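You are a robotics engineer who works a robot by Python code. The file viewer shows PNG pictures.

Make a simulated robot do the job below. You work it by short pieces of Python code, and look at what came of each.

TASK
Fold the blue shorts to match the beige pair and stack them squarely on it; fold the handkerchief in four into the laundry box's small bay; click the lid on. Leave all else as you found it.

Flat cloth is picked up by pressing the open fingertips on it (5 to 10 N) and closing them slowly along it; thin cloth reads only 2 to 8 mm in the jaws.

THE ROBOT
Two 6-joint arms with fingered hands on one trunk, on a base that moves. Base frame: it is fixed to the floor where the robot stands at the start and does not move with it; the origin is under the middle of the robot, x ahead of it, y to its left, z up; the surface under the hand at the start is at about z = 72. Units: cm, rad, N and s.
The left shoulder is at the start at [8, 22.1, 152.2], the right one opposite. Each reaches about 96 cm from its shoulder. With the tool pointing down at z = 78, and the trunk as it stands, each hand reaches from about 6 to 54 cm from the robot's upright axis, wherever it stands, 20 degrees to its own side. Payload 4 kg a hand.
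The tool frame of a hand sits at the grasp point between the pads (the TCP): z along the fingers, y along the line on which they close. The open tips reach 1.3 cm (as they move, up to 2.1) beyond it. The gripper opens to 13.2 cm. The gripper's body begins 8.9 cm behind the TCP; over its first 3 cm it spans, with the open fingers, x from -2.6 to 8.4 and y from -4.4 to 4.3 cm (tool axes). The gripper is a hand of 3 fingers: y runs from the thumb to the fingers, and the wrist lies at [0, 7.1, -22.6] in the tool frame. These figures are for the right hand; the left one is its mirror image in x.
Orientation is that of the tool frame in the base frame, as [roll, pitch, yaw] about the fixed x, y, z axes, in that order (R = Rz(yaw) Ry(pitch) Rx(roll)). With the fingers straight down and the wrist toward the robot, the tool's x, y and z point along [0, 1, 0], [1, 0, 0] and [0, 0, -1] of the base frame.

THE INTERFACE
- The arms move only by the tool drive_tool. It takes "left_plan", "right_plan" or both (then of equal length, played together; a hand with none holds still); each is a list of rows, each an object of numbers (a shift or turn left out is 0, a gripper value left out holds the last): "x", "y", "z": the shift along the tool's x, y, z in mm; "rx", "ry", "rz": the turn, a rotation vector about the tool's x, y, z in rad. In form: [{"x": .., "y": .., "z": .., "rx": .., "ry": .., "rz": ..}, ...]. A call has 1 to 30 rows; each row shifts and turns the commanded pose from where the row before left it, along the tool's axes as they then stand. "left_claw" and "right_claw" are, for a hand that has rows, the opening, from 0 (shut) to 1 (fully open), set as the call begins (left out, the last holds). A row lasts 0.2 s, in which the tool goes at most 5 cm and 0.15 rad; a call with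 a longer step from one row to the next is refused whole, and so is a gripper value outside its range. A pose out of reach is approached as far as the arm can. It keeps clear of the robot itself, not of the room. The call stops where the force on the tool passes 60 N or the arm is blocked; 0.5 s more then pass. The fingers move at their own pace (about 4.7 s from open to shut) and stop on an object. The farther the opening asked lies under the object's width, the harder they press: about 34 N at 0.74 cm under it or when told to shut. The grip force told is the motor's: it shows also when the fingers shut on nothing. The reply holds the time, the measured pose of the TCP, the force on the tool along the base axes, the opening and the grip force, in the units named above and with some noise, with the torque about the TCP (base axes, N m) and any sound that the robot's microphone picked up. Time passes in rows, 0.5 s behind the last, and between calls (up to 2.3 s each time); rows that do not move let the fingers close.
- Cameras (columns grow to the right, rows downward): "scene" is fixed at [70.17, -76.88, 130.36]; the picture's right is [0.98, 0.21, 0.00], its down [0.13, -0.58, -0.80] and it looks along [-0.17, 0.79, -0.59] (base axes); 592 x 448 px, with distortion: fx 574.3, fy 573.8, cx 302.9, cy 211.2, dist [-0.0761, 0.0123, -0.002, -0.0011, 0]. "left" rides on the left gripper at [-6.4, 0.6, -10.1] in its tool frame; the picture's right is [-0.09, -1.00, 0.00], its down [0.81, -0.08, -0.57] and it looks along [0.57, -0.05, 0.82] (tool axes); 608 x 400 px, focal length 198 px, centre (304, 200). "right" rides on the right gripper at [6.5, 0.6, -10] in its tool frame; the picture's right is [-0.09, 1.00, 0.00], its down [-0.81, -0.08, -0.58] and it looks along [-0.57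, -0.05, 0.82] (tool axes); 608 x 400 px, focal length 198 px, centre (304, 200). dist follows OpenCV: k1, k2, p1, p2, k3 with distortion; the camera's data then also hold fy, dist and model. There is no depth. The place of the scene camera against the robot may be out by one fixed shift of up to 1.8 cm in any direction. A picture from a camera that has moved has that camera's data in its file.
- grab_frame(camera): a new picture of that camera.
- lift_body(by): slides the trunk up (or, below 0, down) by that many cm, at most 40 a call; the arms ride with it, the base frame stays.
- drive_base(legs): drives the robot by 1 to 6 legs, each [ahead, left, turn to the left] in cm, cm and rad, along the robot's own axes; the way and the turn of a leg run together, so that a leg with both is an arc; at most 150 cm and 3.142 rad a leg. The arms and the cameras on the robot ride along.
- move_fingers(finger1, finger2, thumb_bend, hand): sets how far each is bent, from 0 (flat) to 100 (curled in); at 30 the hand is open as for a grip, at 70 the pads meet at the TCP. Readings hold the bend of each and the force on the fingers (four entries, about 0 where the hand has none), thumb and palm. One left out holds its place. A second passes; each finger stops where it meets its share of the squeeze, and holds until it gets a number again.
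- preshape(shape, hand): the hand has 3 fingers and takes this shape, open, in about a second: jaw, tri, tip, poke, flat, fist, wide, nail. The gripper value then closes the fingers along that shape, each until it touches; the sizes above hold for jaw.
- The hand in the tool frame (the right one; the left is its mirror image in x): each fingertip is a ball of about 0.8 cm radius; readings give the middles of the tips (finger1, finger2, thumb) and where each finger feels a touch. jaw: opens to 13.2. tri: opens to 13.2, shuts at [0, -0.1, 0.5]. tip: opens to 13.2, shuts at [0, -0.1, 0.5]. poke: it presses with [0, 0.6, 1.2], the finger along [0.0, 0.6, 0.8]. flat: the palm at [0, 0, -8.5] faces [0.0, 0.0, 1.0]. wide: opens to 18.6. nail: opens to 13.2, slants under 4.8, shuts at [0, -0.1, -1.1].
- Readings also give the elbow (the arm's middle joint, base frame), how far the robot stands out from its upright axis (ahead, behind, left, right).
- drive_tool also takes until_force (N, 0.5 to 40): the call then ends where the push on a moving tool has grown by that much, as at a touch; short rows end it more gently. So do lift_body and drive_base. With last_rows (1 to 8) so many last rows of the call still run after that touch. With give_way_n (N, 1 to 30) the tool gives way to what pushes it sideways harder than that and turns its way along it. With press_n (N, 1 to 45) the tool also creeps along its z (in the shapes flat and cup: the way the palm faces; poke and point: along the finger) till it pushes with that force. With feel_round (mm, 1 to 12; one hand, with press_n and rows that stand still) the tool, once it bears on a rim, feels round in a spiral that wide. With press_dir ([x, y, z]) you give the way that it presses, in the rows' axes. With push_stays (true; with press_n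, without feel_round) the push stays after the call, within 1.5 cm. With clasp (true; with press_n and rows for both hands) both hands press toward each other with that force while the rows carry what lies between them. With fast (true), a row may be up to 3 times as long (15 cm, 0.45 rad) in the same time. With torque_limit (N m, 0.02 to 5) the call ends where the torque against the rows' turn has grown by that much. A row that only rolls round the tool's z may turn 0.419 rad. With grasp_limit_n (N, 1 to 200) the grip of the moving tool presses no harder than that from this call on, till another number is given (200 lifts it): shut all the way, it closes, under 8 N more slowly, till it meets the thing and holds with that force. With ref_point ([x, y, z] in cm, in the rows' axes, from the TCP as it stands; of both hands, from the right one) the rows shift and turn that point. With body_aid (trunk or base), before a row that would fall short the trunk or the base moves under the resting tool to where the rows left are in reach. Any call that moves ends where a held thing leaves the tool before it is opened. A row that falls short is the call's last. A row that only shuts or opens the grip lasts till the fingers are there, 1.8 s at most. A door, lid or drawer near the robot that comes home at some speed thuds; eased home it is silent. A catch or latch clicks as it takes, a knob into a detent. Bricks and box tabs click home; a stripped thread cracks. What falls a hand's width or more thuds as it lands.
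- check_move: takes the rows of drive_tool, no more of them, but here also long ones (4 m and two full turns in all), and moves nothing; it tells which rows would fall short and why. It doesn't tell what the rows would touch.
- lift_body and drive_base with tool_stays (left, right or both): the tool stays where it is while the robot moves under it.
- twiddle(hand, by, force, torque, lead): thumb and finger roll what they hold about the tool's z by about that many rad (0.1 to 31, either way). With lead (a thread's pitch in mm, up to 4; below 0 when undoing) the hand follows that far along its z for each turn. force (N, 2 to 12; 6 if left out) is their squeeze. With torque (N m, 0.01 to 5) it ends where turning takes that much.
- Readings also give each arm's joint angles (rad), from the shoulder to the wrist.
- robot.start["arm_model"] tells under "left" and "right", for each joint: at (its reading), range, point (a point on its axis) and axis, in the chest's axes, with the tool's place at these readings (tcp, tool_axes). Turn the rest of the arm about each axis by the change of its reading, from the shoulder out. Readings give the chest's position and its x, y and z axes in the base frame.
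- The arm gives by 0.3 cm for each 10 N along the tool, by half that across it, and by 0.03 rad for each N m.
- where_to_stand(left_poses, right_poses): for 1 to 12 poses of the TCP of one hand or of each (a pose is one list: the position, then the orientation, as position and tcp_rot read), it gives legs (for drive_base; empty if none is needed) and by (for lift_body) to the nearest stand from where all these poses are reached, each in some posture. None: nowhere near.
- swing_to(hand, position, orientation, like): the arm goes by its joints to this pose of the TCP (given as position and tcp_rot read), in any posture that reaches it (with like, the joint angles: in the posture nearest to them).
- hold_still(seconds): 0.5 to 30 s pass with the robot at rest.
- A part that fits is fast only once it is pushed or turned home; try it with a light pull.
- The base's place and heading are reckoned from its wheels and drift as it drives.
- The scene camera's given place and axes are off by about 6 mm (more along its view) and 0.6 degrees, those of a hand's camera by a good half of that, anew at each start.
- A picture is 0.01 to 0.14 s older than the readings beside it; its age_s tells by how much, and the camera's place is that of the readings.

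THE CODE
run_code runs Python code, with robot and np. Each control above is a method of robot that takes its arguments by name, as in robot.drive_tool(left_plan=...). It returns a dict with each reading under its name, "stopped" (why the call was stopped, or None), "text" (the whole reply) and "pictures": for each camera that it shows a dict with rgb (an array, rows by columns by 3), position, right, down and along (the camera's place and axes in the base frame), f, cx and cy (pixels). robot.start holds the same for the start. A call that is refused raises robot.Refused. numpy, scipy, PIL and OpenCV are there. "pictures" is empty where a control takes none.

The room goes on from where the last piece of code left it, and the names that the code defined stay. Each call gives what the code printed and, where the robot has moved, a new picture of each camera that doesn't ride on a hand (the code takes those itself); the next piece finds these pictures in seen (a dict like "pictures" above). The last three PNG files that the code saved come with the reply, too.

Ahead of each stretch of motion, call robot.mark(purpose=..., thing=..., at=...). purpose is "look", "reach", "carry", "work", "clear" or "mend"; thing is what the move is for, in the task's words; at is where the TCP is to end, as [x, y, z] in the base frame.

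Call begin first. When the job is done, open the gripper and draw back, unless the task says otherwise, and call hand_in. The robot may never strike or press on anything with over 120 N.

Request:
begin()

```text
The code runs in /workdir/runs/start0.
time_s: 0.0
left_position: [48.96, 3.88, 85.45]
left_tcp_rot: [-3.14, -0.002, 1.571]
left_ft_force: [0.0, 0.0, 0.0]
left_moment: [0.0, 0.0, 0.0]
left_width: 13.2
left_grasp_force: 0.1
left_shape: jaw
left_bend: [30.0, 30.0, 30.0]
left_finger forces: [0.1, 0.0, 0.0, 0.0, 0.0, 0.0]
left_fingertips: [[-1.25, 7.39, 0.48], [1.12, 7.45, 0.6], [0.0, -7.57, 0.35]]
left_joint angles: [-0.363, 0.417, 0.0, 0.93, 0.253, -1.998, 0.389]
left_elbow: [25.4, 15.5, 119.5]
right_position: [36.31, -40.25, 82.68]
right_tcp_rot: [3.14, -0.002, 1.572]
right_ft_force: [0.0, 0.0, 0.0]
right_moment: [0.0, 0.0, 0.0]
right_width: 13.2
right_grasp_force: 0.1
right_shape: jaw
right_bend: [30.0, 30.0, 30.0]
right_finger forces: [0.0, 0.0, 0.0, 0.1, 0.1, 0.0]
right_fingertips: [[1.24, 7.46, 0.45], [-1.13, 7.43, 0.52], [0.03, -7.5, 0.42]]
right_joint angles: [0.476, 0.072, 0.0, 1.325, -0.332, -2.011, -0.524]
right_elbow: [13.7, -25.0, 115.1]
trunk travel left (down, up): [-77.5, 6.5]
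robot x, y, heading: [0.32, -0.38, 0.0]
stands out: [62.0, 29.0, 31.0, 46.0]
chest position: [0.34, -0.13, 152.21]
chest axes: [[1.0, 0.0, -0.0023], [0.0, 1.0, 0.0008], [0.0023, -0.0008, 1.0]]
at 0 s; pictures: scene
```

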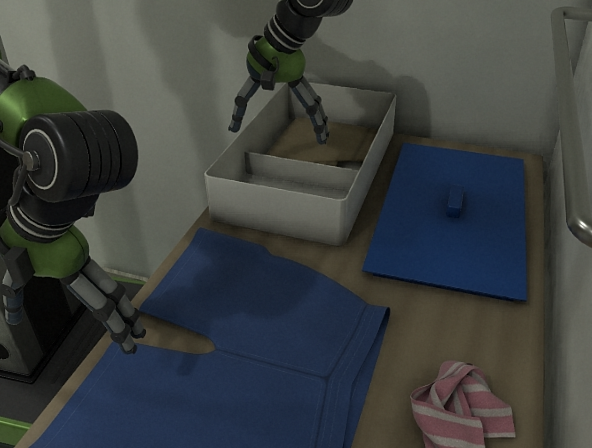

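```python
import cv2, json
from PIL import Image
print(robot.start.keys())
print(robot.start['arm_model'])
P={}
for c in ['scene','left','right']:
    r=robot.grab_frame(camera=c)
    p=r['pictures'][c]; P[c]=p
    print(c,{k:v for k,v in p.items() if k!='rgb'})
    Image.fromarray(p['rgb']).resize((p['rgb'].shape[1]*2,p['rgb'].shape[0]*2),Image.LANCZOS).save(f'{c}0.png')
```

```text
dict_keys(['stopped', 'text', 'time_s', 'left_position', 'left_tcp_rot', 'left_ft_force', 'left_moment', 'left_width', 'left_grasp_force', 'left_shape', 'left_bend', 'left_finger forces', 'left_fingertips', 'left_joint angles', 'left_elbow', 'right_position', 'right_tcp_rot', 'right_ft_force', 'right_moment', 'right_width', 'right_grasp_force', 'right_shape', 'right_bend', 'right_finger forces', 'right_fingertips', 'right_joint angles', 'right_elbow', 'trunk travel left (down, up)', 'robot x, y, heading', 'stands out', 'chest position', 'chest axes', 'pictures', 'arm_model'])
{'left': {'at': [-0.3625, 0.41626, 0.0, 0.92974, 0.25272, -1.9977, 0.39008], 'range': [[-1.8675, 1.8675], [-1.15192, 2.16421], [0.0, 0.0], [0.03491, 2.56563], [-2.86234, 2.86234], [-2.00713, 2.00713], [-3.00197, 3.00197]], 'point': [[7.63, 22.22, 10.37], [7.66, 22.21, 0.01], [11.93, 20.59, -10.27], [25.16, 15.57, -32.7], [34.35, 12.08, -38.82], [55.56, 4.04, -43.95], [51.08, 4.03, -49.32]], 'axis': [[-0.0023, 0.0008, 1.0], [-0.3547, -0.935, 0.0], [0.0, 0.0, 0.0], [-0.3547, -0.935, 0.0], [-0.912, 0.3459, 0.2205], [-0.2918, -0.9248, 0.244], [0.64, 0.0007, 0.7683]], 'slides': [False, False, False, False, False, False, False], 'tcp': [48.57, 4.02, -66.53], 'tool_axes': [[-0.0003, 1.0, -0.0007], [1.0, 0.0003, 0.0036], [0.0036, -0.0007, -1.0]]}, 'right': {'at': [0.47595, 0.07121, 0.0, 1.32488, -0.33074, -2.0101, -0.52412], 'range':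 [[-1.8675, 1.8675], [-1.15192, 2.16421], [0.0, 0.0], [0.03491, 2.56563], [-2.86234, 2.86234], [-2.00713, 2.00713], [-3.00197, 3.00197]], 'point': [[7.63, -21.95, 10.41], [7.66, -21.95, 0.05], [8.39, -22.33, -11.17], [13.48, -24.94, -37.07], [22.48, -29.58, -42.68], [42.85, -40.08, -46.67], [38.39, -40.09, -52.07]], 'axis': [[0.0023, -0.0008, -1.0], [-0.4581, -0.8889, -0.0003], [0.0, 0.0, 0.0], [-0.4581, -0.8889, -0.0003], [0.8757, -0.4513, -0.1715], [-0.3838, -0.8663, 0.3197], [-0.6374, -0.0019, -0.7705]], 'slides': [False, False, False, False, False, False, False], 'tcp': [35.94, -40.11, -69.28], 'tool_axes': [[-0.002, 1.0, -0.0008], [1.0, 0.0021, 0.007], [0.007, -0.0008, -1.0]]}}
scene {'position': array([ 70.17, -76.88, 130.36]), 'right': array([0.9772, 0.2125, 0.    ]), 'down': array([ 0.1262, -0.5803, -0.8046]), 'along': array([-0.1709,  0.7862, -0.5939]), 'f': 574.3, 'cx': 302.9, 'cy': 211.2, 'fy': 573.8, 'dist': array([-0.0761,  0.0123, -0.002 , -0.0011,  0.    ]), 'model': 'radial', 'age_s': 0.103}
left {'position': array([49.56, -2.59, 95.5 ]), 'right': array([-9.958e-01, -9.200e-02,  9.000e-04]), 'down': array([-0.0747,  0.8131,  0.5772]), 'along': array([-0.0539,  0.5747, -0.8166]), 'f': 197.8, 'cx': 304.0, 'cy': 200.0, 'age_s': 0.086}
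right {'position': array([ 36.86, -33.78,  92.71]), 'right': array([ 0.9958, -0.0915,  0.002 ]), 'down': array([-0.0761, -0.8159,  0.5732]), 'along': array([-0.0508, -0.5709, -0.8194]), 'f': 197.8, 'cx': 304.0, 'cy': 200.0, 'age_s': 0.091}
at 0 s; pictures: scene0.png, left0.png, right0.png
```

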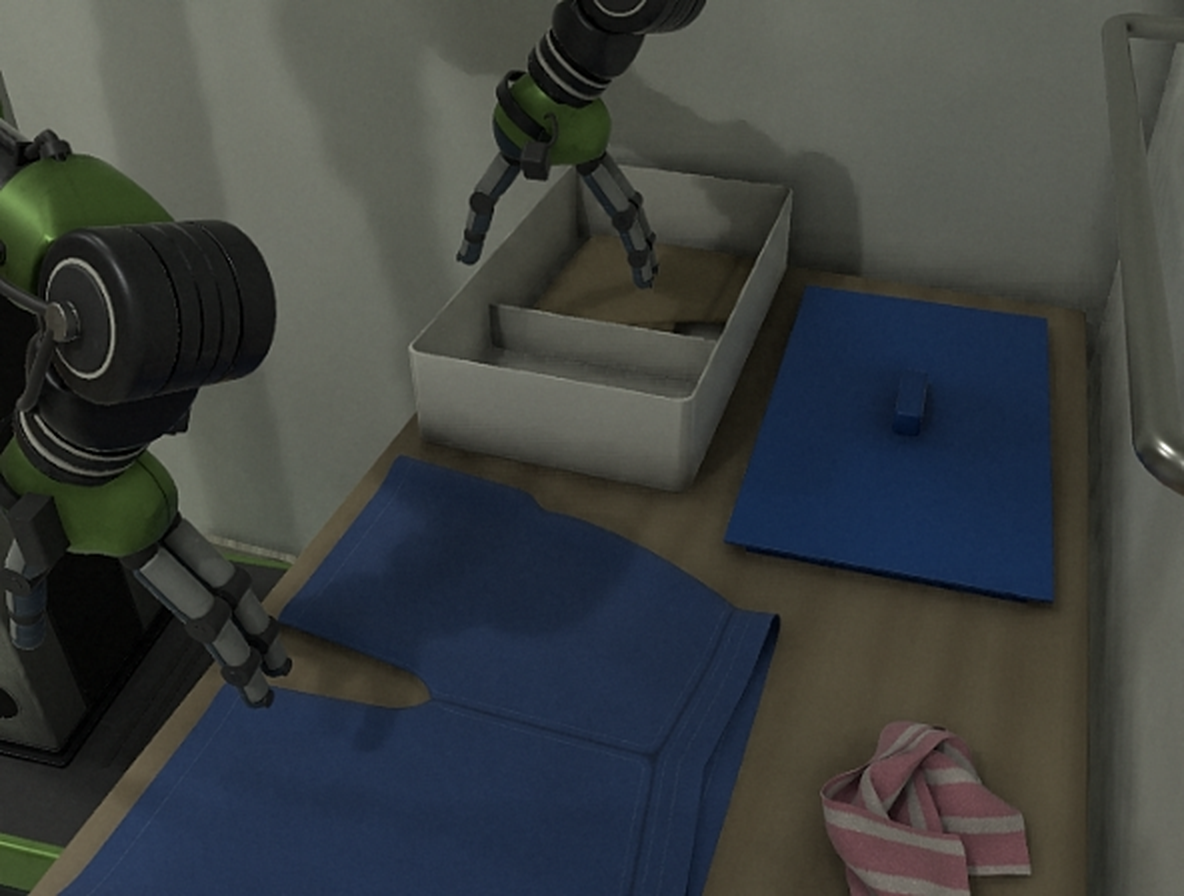

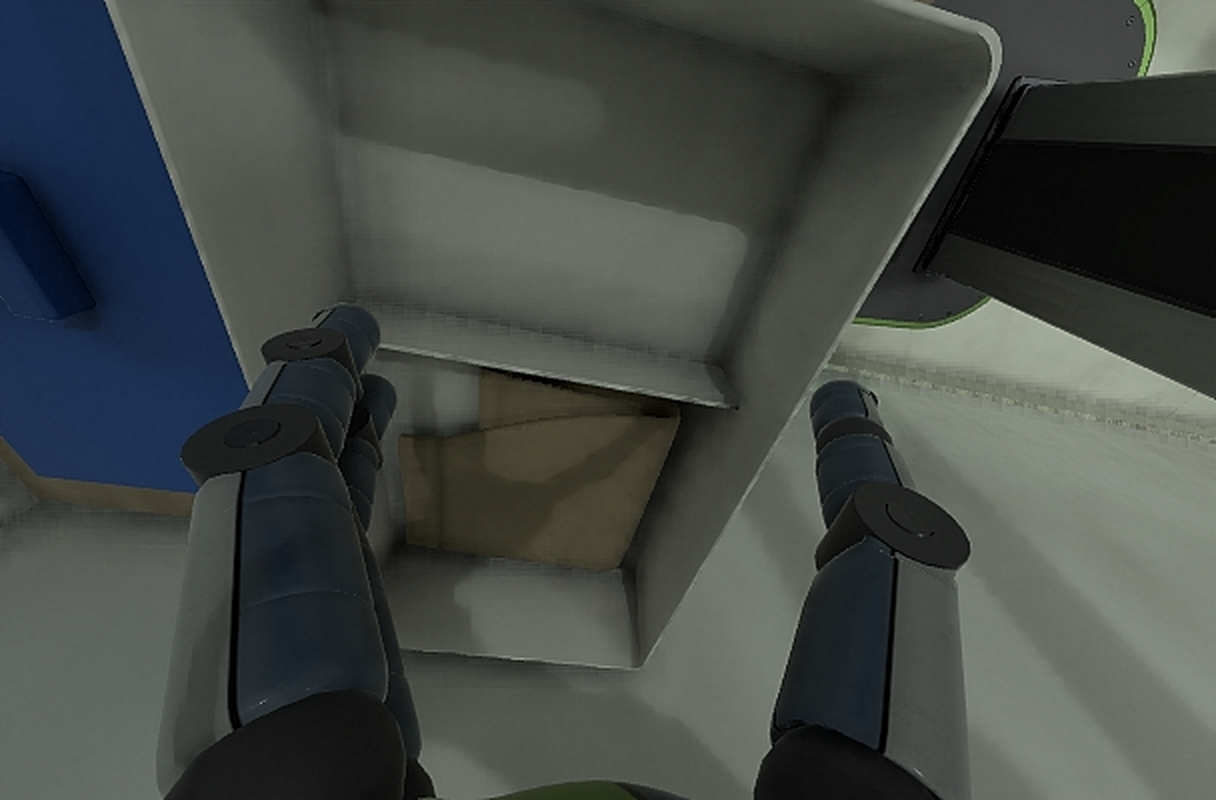

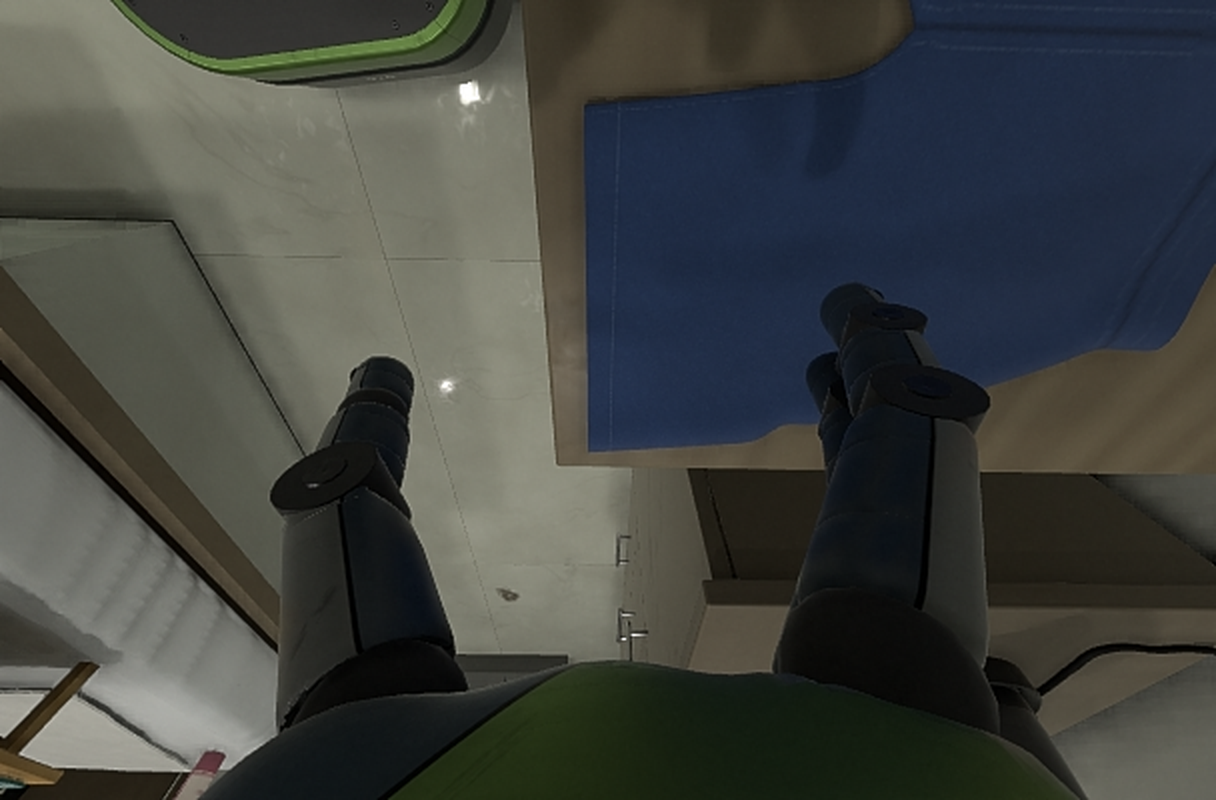

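```python
from scipy.spatial.transform import Rotation as Rot
def proj(p,X):
    X=np.asarray(X,float); d=X-p['position']
    x=d@p['right']; y=d@p['down']; z=d@p['along']
    z=np.where(z<1e-3,np.nan,z)
    x=x/z;y=y/z
    if 'dist' in p and p.get('dist') is not None:
        k1,k2,p1,p2,k3=p['dist']; r2=x*x+y*y
        g=1+k1*r2+k2*r2**2+k3*r2**3
        x,y=x*g+2*p1*x*y+p2*(r2+2*x*x), y*g+p1*(r2+2*y*y)+2*p2*x*y
    return np.stack([p['cx']+p['f']*x,p['cy']+p.get('fy',p['f'])*y],-1)
def ray(p,u,v):
    x=(u-p['cx'])/p['f']; y=(v-p['cy'])/p.get('fy',p['f'])
    if p.get('dist') is not None:
        q=cv2.undistortPoints(np.array([[[x,y]]],float),np.eye(3),np.array(p['dist'],float))[0,0]; x,y=q
    d=p['right']*x+p['down']*y+p['along']; return d/np.linalg.norm(d)
def bp(p,u,v,z=72):
    d=ray(p,u,v); t=(z-p['position'][2])/d[2]; return p['position']+t*d
def tri(obs):
    A=np.zeros((3,3));b=np.zeros(3)
    for p,u,v in obs:
        d=ray(p,u,v);M=np.eye(3)-np.outer(d,d);A+=M;b+=M@p['position']
    X=np.linalg.solve(A,b)
    return X,[np.round(proj(p,X)-[u,v],1) for p,u,v in obs]
def ortho(p,z=72,xr=(25,105),yr=(-75,45),s=9,grid=5,gain=1.5,name=None):
    # picture: up=+x, left=+y
    xs=np.arange(xr[1],xr[0],-1/s); ys=np.arange(yr[1],yr[0],-1/s)
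    Y,X=np.meshgrid(ys,xs); W=np.stack([X,Y,np.full_like(X,z)],-1)
    uv=np.nan_to_num(proj(p,W),nan=-100).astype(np.float32)
    im=cv2.remap(p['rgb'],uv[...,0],uv[...,1],cv2.INTER_CUBIC)
    im=np.clip(im.astype(float)*gain,0,255).astype(np.uint8).copy()
    if grid:
        ov=im.copy()
        for x in range(int(np.ceil(xr[0]/grid)*grid),int(xr[1])+1,grid):
            r=int(round((xr[1]-x)*s)); cv2.line(ov,(0,r),(im.shape[1],r),(255,255,0),1)
        for y in range(int(np.ceil(yr[0]/grid)*grid),int(yr[1])+1,grid):
            c=int(round((yr[1]-y)*s)); cv2.line(ov,(c,0),(c,im.shape[0]),(255,255,0),1)
        im=cv2.addWeighted(im,0.8,ov,0.2,0)
        for x in range(int(np.ceil(xr[0]/grid)*grid),int(xr[1])+1,grid):
            r=int(round((xr[1]-x)*s)); cv2.putText(im,str(x),(2,r-2),0,0.4,(255,255,0),1)
        for y in range(int(np.ceil(yr[0]/grid)*grid),int(yr[1])+1,grid):
            c=int(round((yr[1]-y)*s)); cv2.putText(im,str(y),(c+2,12),0,0.4,(255,255,0),1)
    if name: Image.fromarray(im).save(name)
    return im
def show(p,name,k=2,gain=1.4,box=None):
    im=p['rgb']
    if box: im=im[box[1]:box[3],box[0]:box[2]]
    im=np.clip(im.astype(float)*gain,0,255).astype(np.uint8)
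    Image.fromarray(im).resize((im.shape[1]*k,im.shape[0]*k),Image.LANCZOS).save(name)
ortho(P['scene'],name='o_s.png');ortho(P['right'],name='o_r.png');ortho(P['left'],name='o_l.png',xr=(25,85),yr=(-15,50),s=14,z=73);
```

```text
at 0 s; pictures: o_s.png, o_r.png, o_l.png
```

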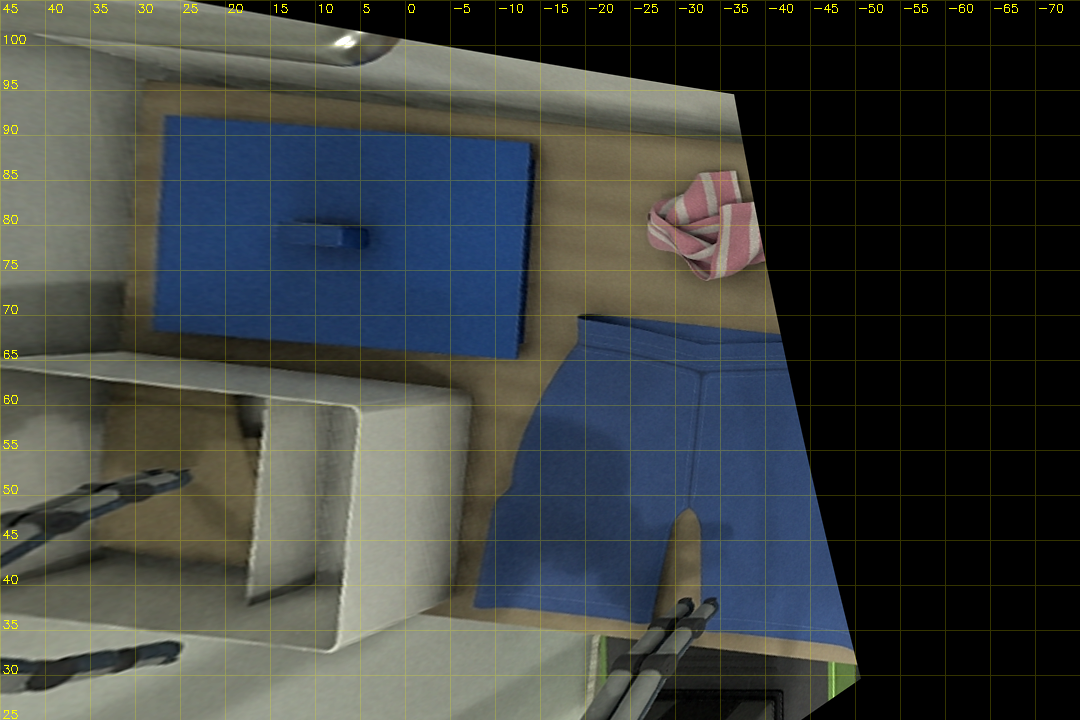

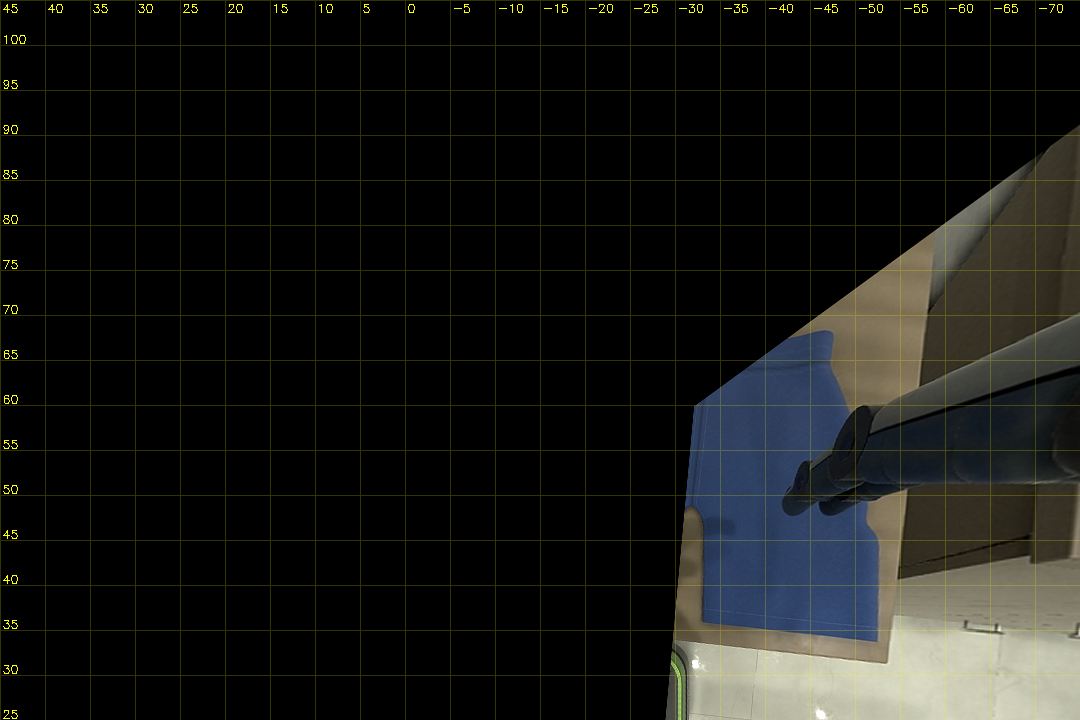

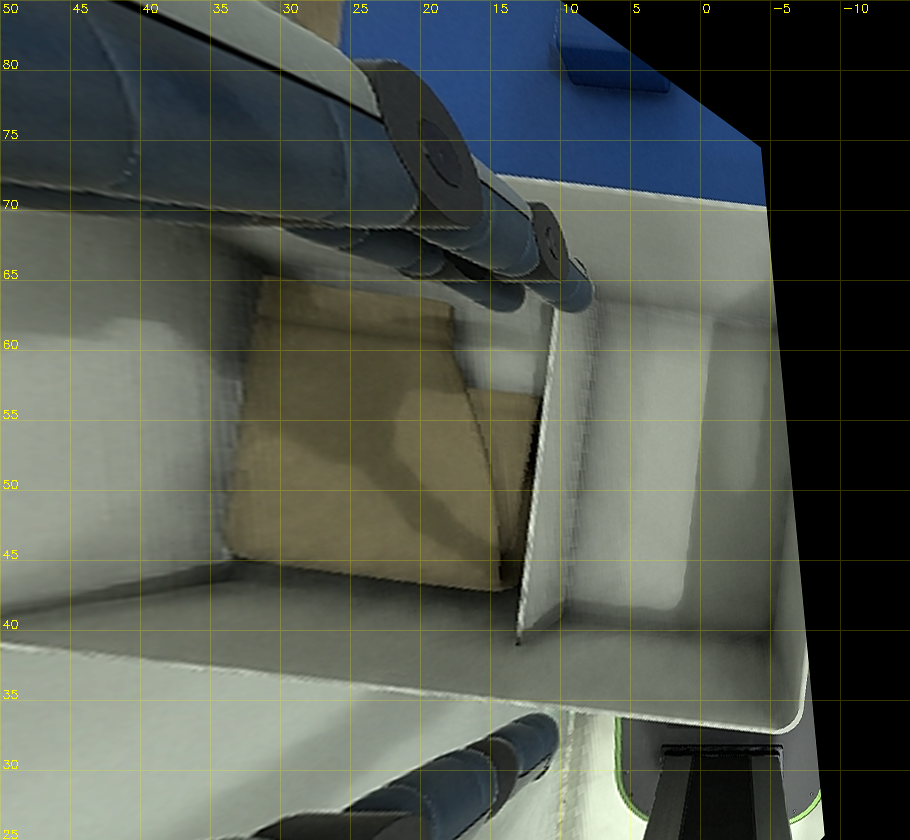

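```python
def avg(c,n=6):
    ps=[robot.grab_frame(camera=c)['pictures'][c] for i in range(n)]
    p=dict(ps[-1]); p['rgb']=np.mean([q['rgb'].astype(float) for q in ps],0).round().astype(np.uint8); return p
for c in ['scene','left','right']: P[c]=avg(c)
show(P['left'],'a.png',k=6,gain=2.2,box=(170,140,390,350))
show(P['scene'],'b.png',k=5,gain=2.0,box=(190,70,410,260))
show(P['scene'],'c.png',k=5,gain=1.8,box=(310,290,550,448))
print(robot.grab_frame(camera='scene')['text'])
```

```text
taken
at 0 s; pictures: a.png, b.png, c.png
```

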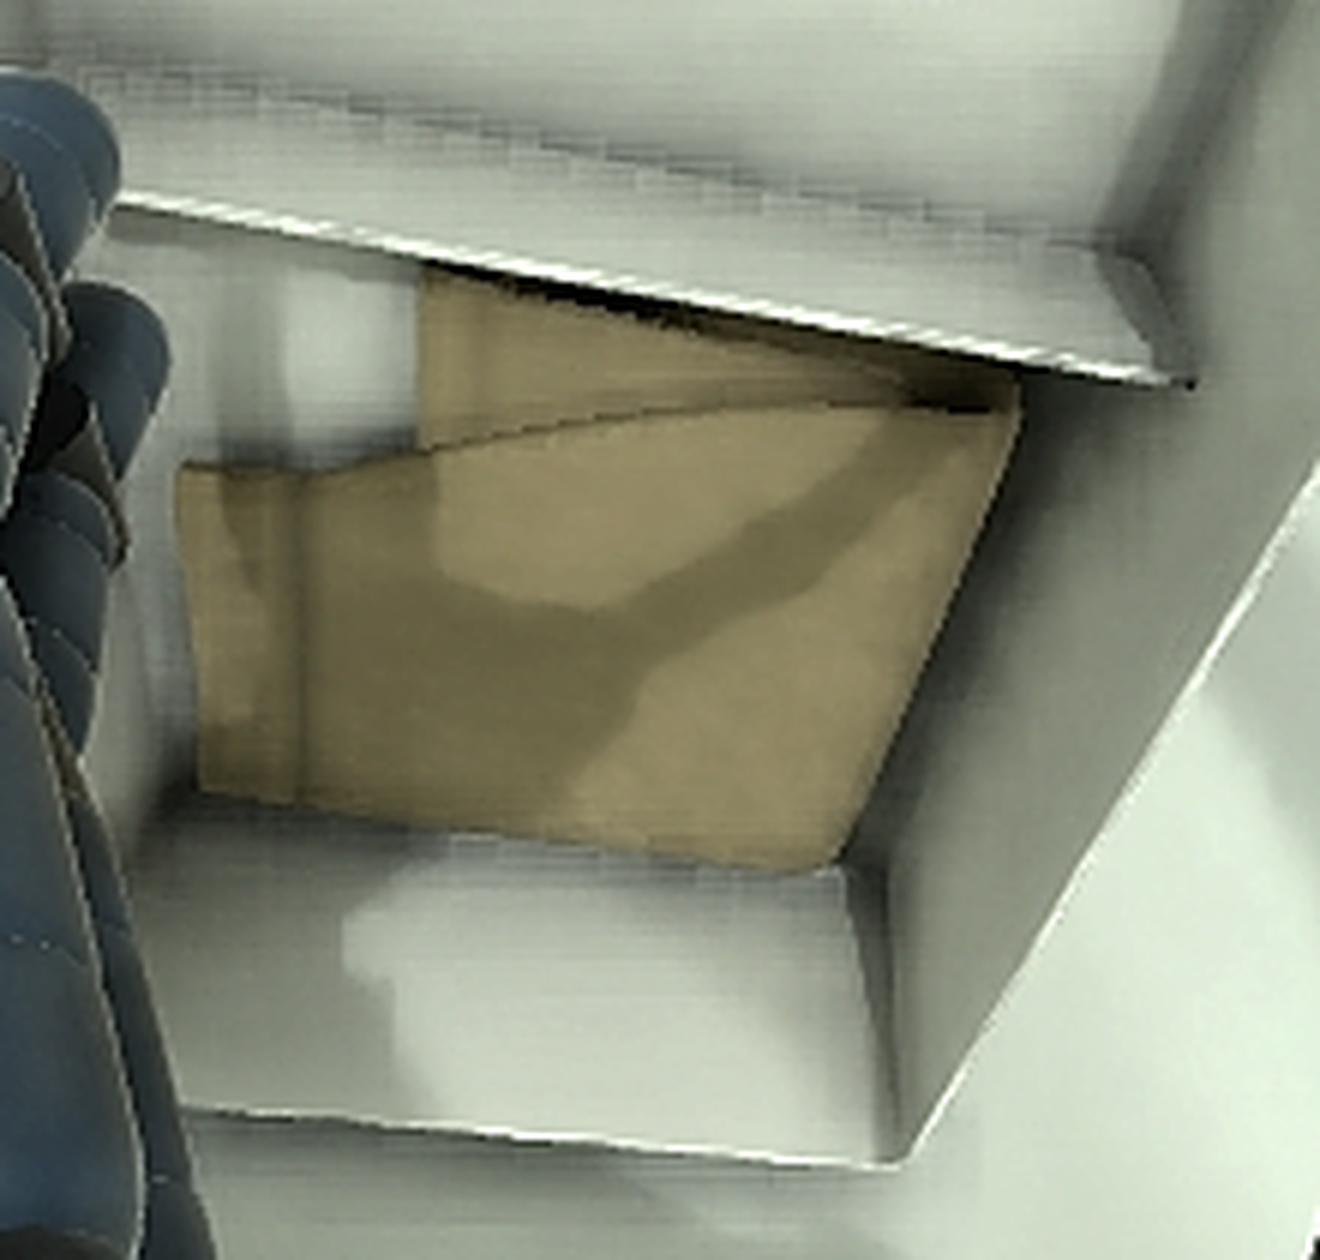

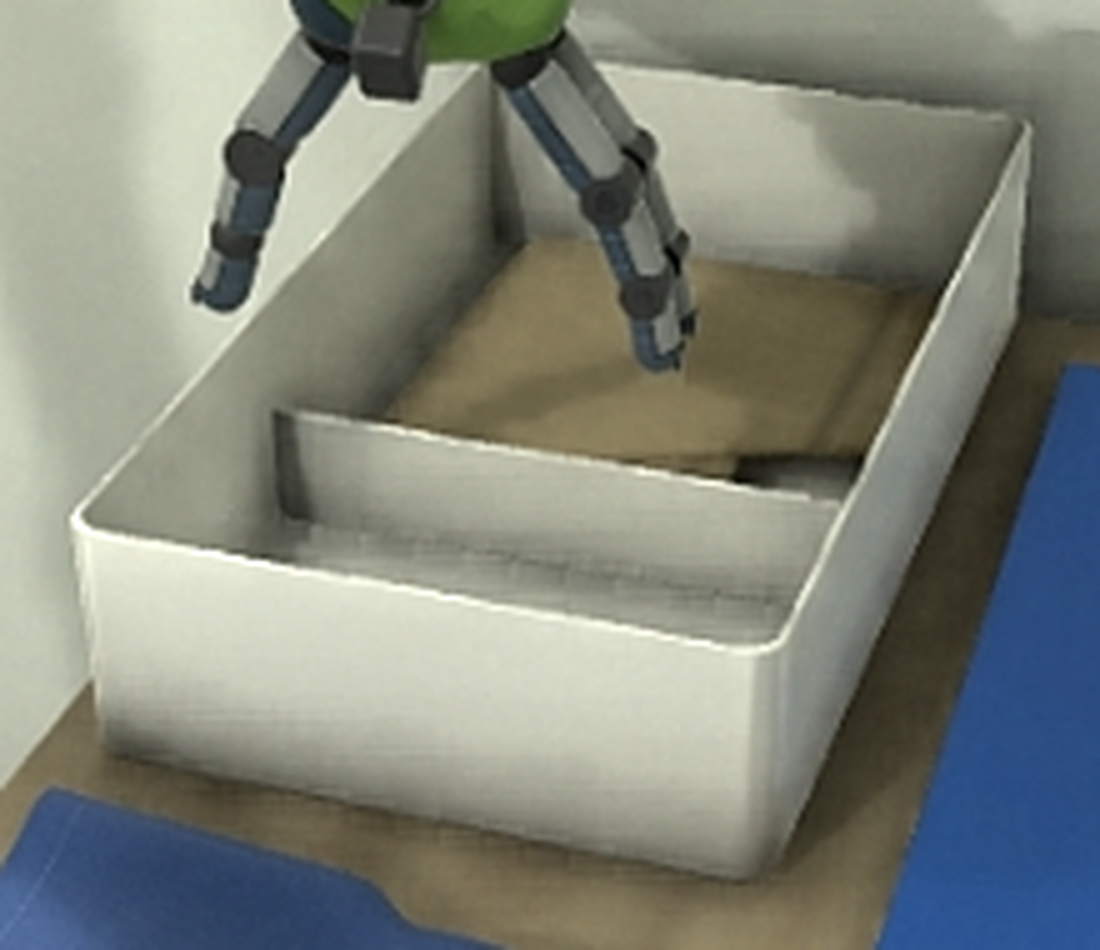

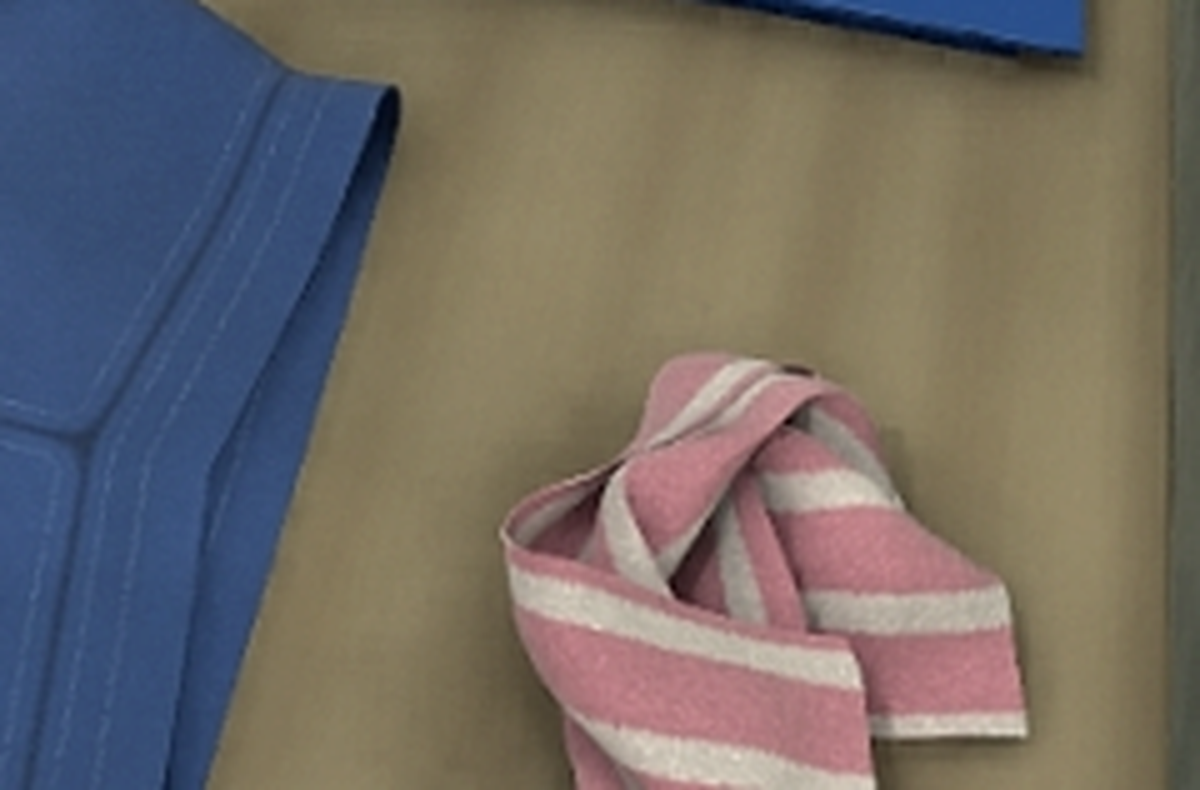

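```python
S=P['scene'];L=P['left'];R=P['right']
def A(x,y): return (170+x/6-0.5,140+y/6-0.5)
def B(x,y): return (190+x/5-0.5,70+y/5-0.5)
pts={'rim far-left(-x,+y)':[(L,*A(900,1165)),(S,*B(485,58))],
'divider top -x':[(L,*A(1190,385)),(S,*B(275,410))],
'rim near (-x,-y)':[(L,496,15),(S,*B(78,520))],
'beige fold +y':[(L,*A(830,865)),(S,*B(527,243))],
'beige hem/side cross':[(L,*A(425,450)),(S,*B(737,457))],
'beige waistband side':[(L,*A(305,472)),(S,*B(808,457))],
'crotch':[(R,457,10),(S,215,348.5)],
}
for k,v in pts.items(): print(k,*tri(v))
for t in [[-1.25, 7.39, 0.48], [1.12, 7.45, 0.6], [0.0, -7.57, 0.35]]:
    Rl=Rot.from_euler('xyz',robot.start['left_tcp_rot']).as_matrix()
    X=np.array(robot.start['left_position'])+Rl@t
    print(X,(proj(S,X)-[190,70]+.5)*5)
for z in [72,81,82,83]:
    print(z,[np.round(bp(S,*B(*q),z),1) for q in [(485,58),(1030,118),(775,655),(72,522)]])
print('bottom',[np.round(bp(S,*B(*q),72),1) for q in [(100,748),(750,880),(1018,322)]])
for z in [73,73.5,74]:
    print('lid',z,[np.round(bp(S,q[0]/2-.5,q[1]/2-.5,z),1) for q in [(805,288),(1047,319),(1055,600),(725,541)]])
print('shorts',[np.round(bp(S,q[0]/2-.5,q[1]/2-.5,72.3),1) for q in [(400,456),(279,622),(431,698),(778,616),(737,606),(532,493)]])
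print('shortsR',[np.round(bp(R,q[0]/2-.5,q[1]/2-.5,72.3),1) for q in [(585,103),(589,451),(914,20),(1168,347),(1100,349),(755,440),(557,465)]])
```

```text
rim far-left(-x,+y) [45.91586111 20.10373295 86.74537692] [array([-0.6, -1. ]), array([-0.3, -0.5])]
divider top -x [40.1583243  11.06948144 75.90597579] [array([1.8, 0.4]), array([1.1, 0.5])]
rim near (-x,-y) [39.11847691 -5.52317396 81.18360276] [array([7.4, 0.3]), array([1.7, 1.3])]
beige fold +y [45.37597433 30.91364002 74.00550425] [array([ 1.9, -2.8]), array([ 1.8, -2.1])]
beige hem/side cross [56.79113852 16.11734344 73.34026187] [array([ 1.5, -1.4]), array([ 1.1, -1. ])]
beige waistband side [59.51693145 16.67236172 73.55211137] [array([ 2.3, -2.5]), array([ 1.6, -1.9])]
crotch [ 48.70997049 -31.64865323  72.2645457 ] [array([ 0.2, -0.2]), array([-0. ,  0.1])]
[56.34948039  2.63249105 84.95573189] [672.88093037 354.05006292]
[56.40880644  5.00273863 84.84037672] [687.8594107  322.39267326]
[41.38945219  3.87913397 85.1120575 ] [237.10380377 284.8141759 ]
72 [array([37.9, 52.6, 72. ]), array([64.9, 51.5, 72. ]), array([59.8,  5. , 72. ]), array([32.7,  8. , 72. ])]
81 [array([42.8, 32.7, 81. ]), array([65.7, 31.7, 81. ]), array([61.4, -7.6, 81. ]), array([38.5, -5.1, 81. ])]
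82 [array([43.4, 30.4, 82. ]), array([65.8, 29.5, 82. ]), array([61.6, -9. , 82. ]), array([39.1, -6.6, 82. ])]
83 [array([44. , 28.2, 83. ]), array([65.9, 27.3, 83. ]), array([ 61.8, -10.4,  83. ]), array([39.7, -8. , 83. ])]
bottom [array([38.5, -5.2, 72. ]), array([61. , -7.3, 72. ]), array([66.1, 31.1, 72. ])]
lid 73 [array([68.3, 25.7, 73. ]), array([91.9, 24.8, 73. ]), array([ 89. , -14.8,  73. ]), array([ 65.3, -13.4,  73. ])]
lid 73.5 [array([68.3, 24.8, 73.5]), array([91.7, 23.9, 73.5]), array([ 88.8, -15.3,  73.5]), array([ 65.4, -14. ,  73.5])]
lid 74 [array([68.3, 23.9, 74. ]), array([91.5, 23. , 74. ]), array([ 88.7, -15.8,  74. ]), array([ 65.4, -14.5,  74. ])]
shorts [array([37.8, -8. , 72.3]), array([ 36.2, -27.6,  72.3]), array([ 48.7, -31.7,  72.3]), array([ 69.9, -19.6,  72.3]), array([ 67. , -19.2,  72.3]), array([ 49.7, -10.3,  72.3])]
shortsR [array([ 36. , -33. ,  72.3]), array([ 33.8, -52.1,  72.3]), array([ 48.6, -31.6,  72.3]), array([ 68. , -47.2,  72.3]), array([ 64.2, -47. ,  72.3]), array([ 45.1, -52.1,  72.3]), array([ 31.4, -53.2,  72.3])]
at 0 s; pictures: none, as the robot has not moved
```

```python
ortho(R,z=0,xr=(-80,100),yr=(-200,0),s=5,grid=10,name='a.png',gain=1.3)
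ortho(L,z=0,xr=(-80,100),yr=(-50,110),s=5,grid=10,name='b.png',gain=1.3)
show(S,'c.png',k=4,gain=2.5,box=(0,200,200,448))
AM=robot.start['arm_model']
def fk(side,q,chest):
    m=AM[side]; Rm=np.eye(3); t=np.zeros(3); pts=[]
    for i in range(7):
        p=np.array(m['point'][i]); pts.append(Rm@p+t)
        if i==2: continue
        a=np.array(m['axis'][i]);a=a/np.linalg.norm(a)
        Ri=Rot.from_rotvec(a*(q[i]-m['at'][i])).as_matrix()
        t=Rm@(p-Ri@p)+t; Rm=Rm@Ri
    tcp=Rm@np.array(m['tcp'])+t; Rt=Rm@np.array(m['tool_axes']).T
    cp,cR=chest
    return cR@tcp+cp, cR@Rt, [cR@p+cp for p in pts]
def chest_of(r): return np.array(r['chest position']),np.array(r['chest axes']).T
for s in ['left','right']:
    print(fk(s,robot.start[s+'_joint angles'],chest_of(robot.start)))
```

```text
(array([48.79377879,  3.88868764, 85.61386114]), array([[ 0.00103799,  1.0000069 ,  0.00186001],
       [ 0.99999945, -0.00104027, -0.00111772],
       [-0.0011147 ,  0.00186138, -1.00000734]]), [array([  7.993851,  22.081704, 162.580227]), array([  8.00002214,  22.07998891, 152.22015   ]), array([ 12.25268959,  20.4633859 , 141.93239686]), array([ 25.44413447,  15.44883929, 119.47838889]), array([ 34.6240538 ,  11.95696806, 113.34427844]), array([ 55.82307087,   3.90863739, 108.18173512]), array([ 51.33372192,   3.90242565, 102.81951688])])
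(array([ 36.14145856, -40.23060265,  82.85420306]), array([[-0.00179002,  1.00001891,  0.00416068],
       [ 1.00000026,  0.00188779, -0.00125284],
       [-0.00124626,  0.00416   , -1.00001834]]), [array([  7.993943, -22.088328, 162.584891]), array([  8.00011541, -22.08004031, 152.224822  ]), array([  8.71217088, -22.455161  , 141.00347128]), array([ 13.76066694, -25.05407063, 115.09415395]), array([ 22.75208616, -29.69237876, 109.46894635]), array([ 43.11564847, -40.1918869 , 105.44454506]), array([ 38.64032097, -40.20336288, 100.05721828])])
at 0 s; pictures: a.png, b.png, c.png
```

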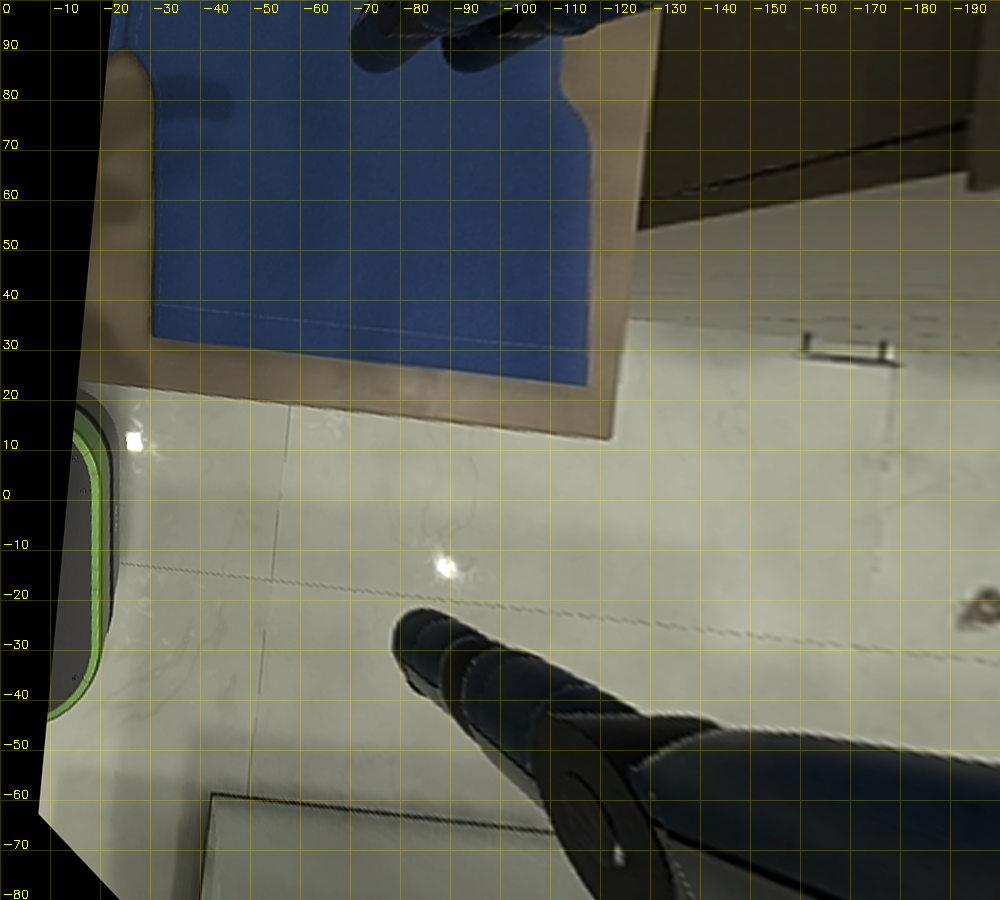

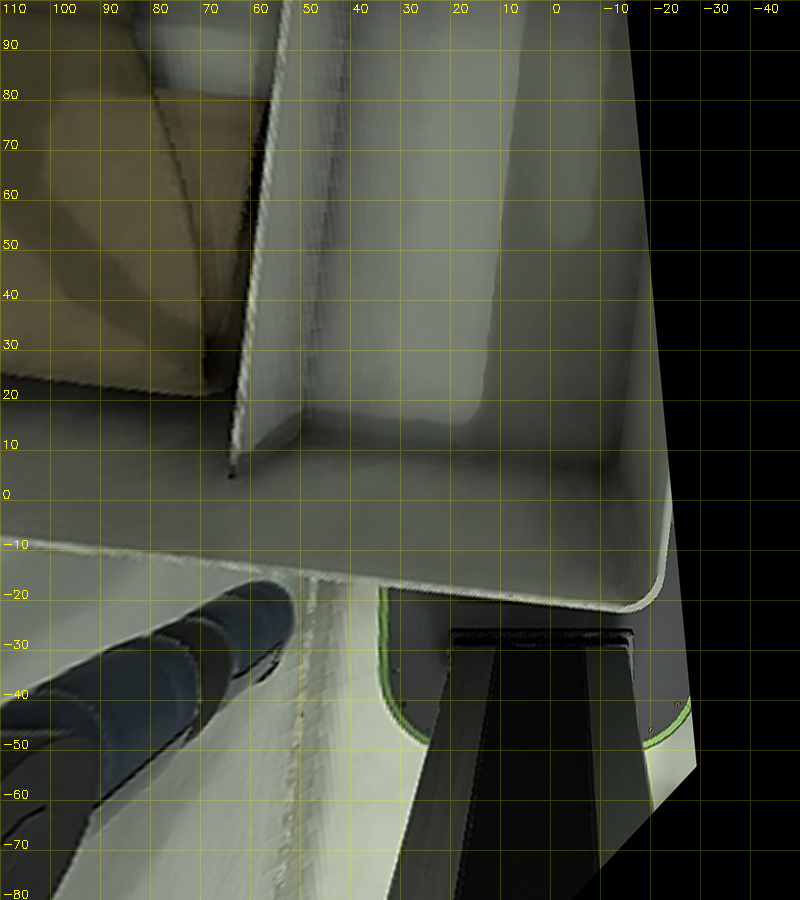

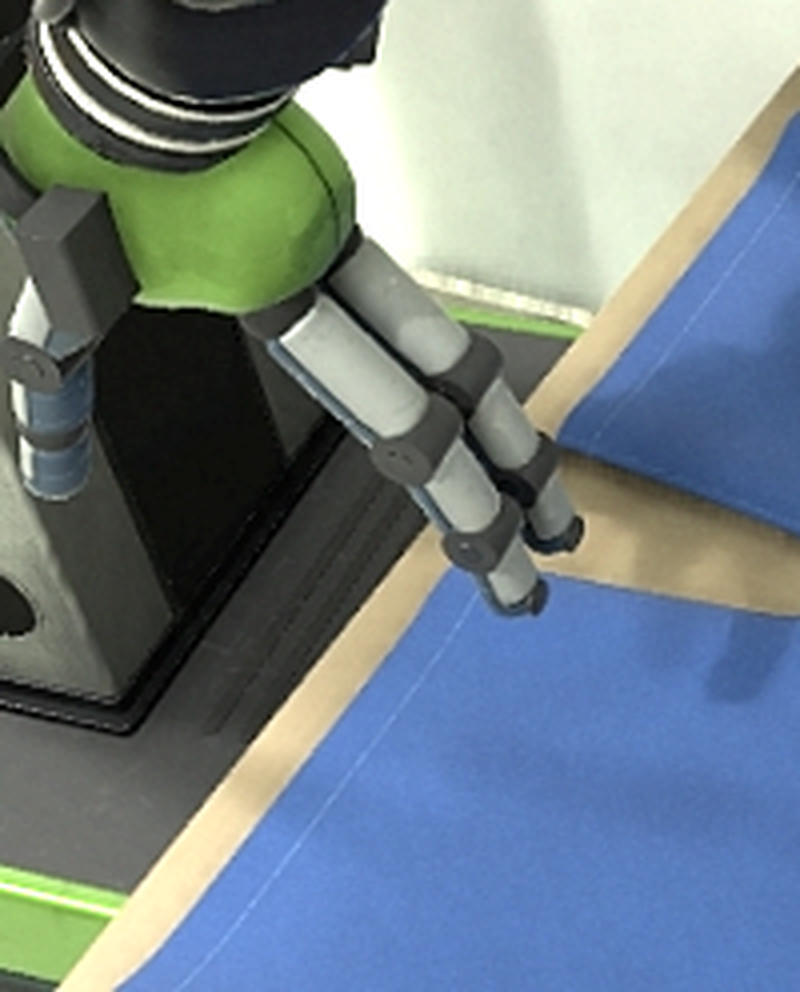

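```python
np.set_printoptions(precision=3,suppress=True,linewidth=160)
def zero_model(side):
    m=AM[side]; Rm=np.eye(3); t=np.zeros(3); pts=[];ax=[]
    for i in range(7):
        p=np.array(m['point'][i]); pts.append(Rm@p+t); a=np.array(m['axis'][i]); ax.append(Rm@a)
        if i==2: continue
        a=a/np.linalg.norm(a)
        Ri=Rot.from_rotvec(a*(0-m['at'][i])).as_matrix()
        t=Rm@(p-Ri@p)+t; Rm=Rm@Ri
    return np.array(pts),np.array(ax),Rm@np.array(m['tcp'])+t,Rm@np.array(m['tool_axes']).T
Z={s:zero_model(s) for s in AM if s in('left','right')}
for s in Z:
    for x in Z[s]: print(x)
    print('wrist in tool',Z[s][3].T@(Z[s][0][5]-Z[s][2]), 'a6',Z[s][3].T@Z[s][1][6])
import inspect
print([m for m in dir(robot) if not m.startswith('_')])
r=robot.check_move(right_plan=[{'x':0,'y':0,'z':-50}]); print(r)
```

```text
[[  7.63   22.22   10.37 ]
 [  7.66   22.212   0.01 ]
 [  7.679  22.202 -11.239]
 [ 11.548  22.178 -37.476]
 [  7.772  22.166 -48.422]
 [  7.825  22.152 -71.678]
 [  7.839  22.14  -78.671]]
[[-0.002  0.001  1.   ]
 [-0.    -1.     0.001]
 [ 0.     0.     0.   ]
 [-0.    -1.     0.001]
 [-0.002  0.001  1.   ]
 [ 0.    -1.     0.001]
 [-0.002  0.001  1.   ]]
[ 16.96  22.13 -93.48]
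[[ 0.     0.765  0.645]
 [ 1.     0.    -0.001]
 [-0.001  0.645 -0.765]]
wrist in tool [  0.004   7.07  -22.556] a6 [-0.     0.643 -0.766]
[[  7.63  -21.95   10.41 ]
 [  7.656 -21.948   0.05 ]
 [  7.677 -21.964 -11.2  ]
 [ 11.537 -21.982 -37.442]
 [  7.771 -21.995 -48.388]
 [  7.822 -22.017 -71.65 ]
 [  7.842 -22.018 -78.653]]
[[ 0.002 -0.001 -1.   ]
 [ 0.    -1.     0.001]
 [ 0.     0.     0.   ]
 [ 0.    -1.     0.001]
 [ 0.002 -0.001 -1.   ]
 [ 0.    -1.     0.001]
 [ 0.002 -0.001 -1.   ]]
[ 16.959 -22.03  -93.454]
[[-0.     0.765  0.645]
 [ 1.     0.001 -0.001]
 [-0.001  0.645 -0.765]]
wrist in tool [ -0.004   7.07  -22.56 ] a6 [-0.    -0.643  0.766]
['Refused', 'start']
{'stopped': None, 'text': 'right hand would fall short: row 1 (row 1: joint 5 at its end (1 is at the shoulder); short by 4.9 cm and 0.0 rad; the last pose is in reach with the trunk moved by 5.0 cm; with body_aid the robot looks for a place from which the rows are in reach)\nright fingertips at the last pose, as now bent (base frame): [[43.6, -39.0, 87.3], [43.6, -41.4, 87.3], [28.7, -40.2, 87.3]]', 'right hand would fall short': 'row 1 (row 1: joint 5 at its end (1 is at the shoulder); short by 4.9 cm and 0.0 rad; the last pose is in reach with the trunk moved by 5.0 cm; with body_aid the robot looks for a place from which the rows are in reach)', 'right fingertips at the last pose, as now bent (base frame)': [[43.6, -39.0, 87.3], [43.6, -41.4, 87.3], [28.7, -40.2, 87.3]], 'pictures': {}}
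at 0 s; pictures: scene
```

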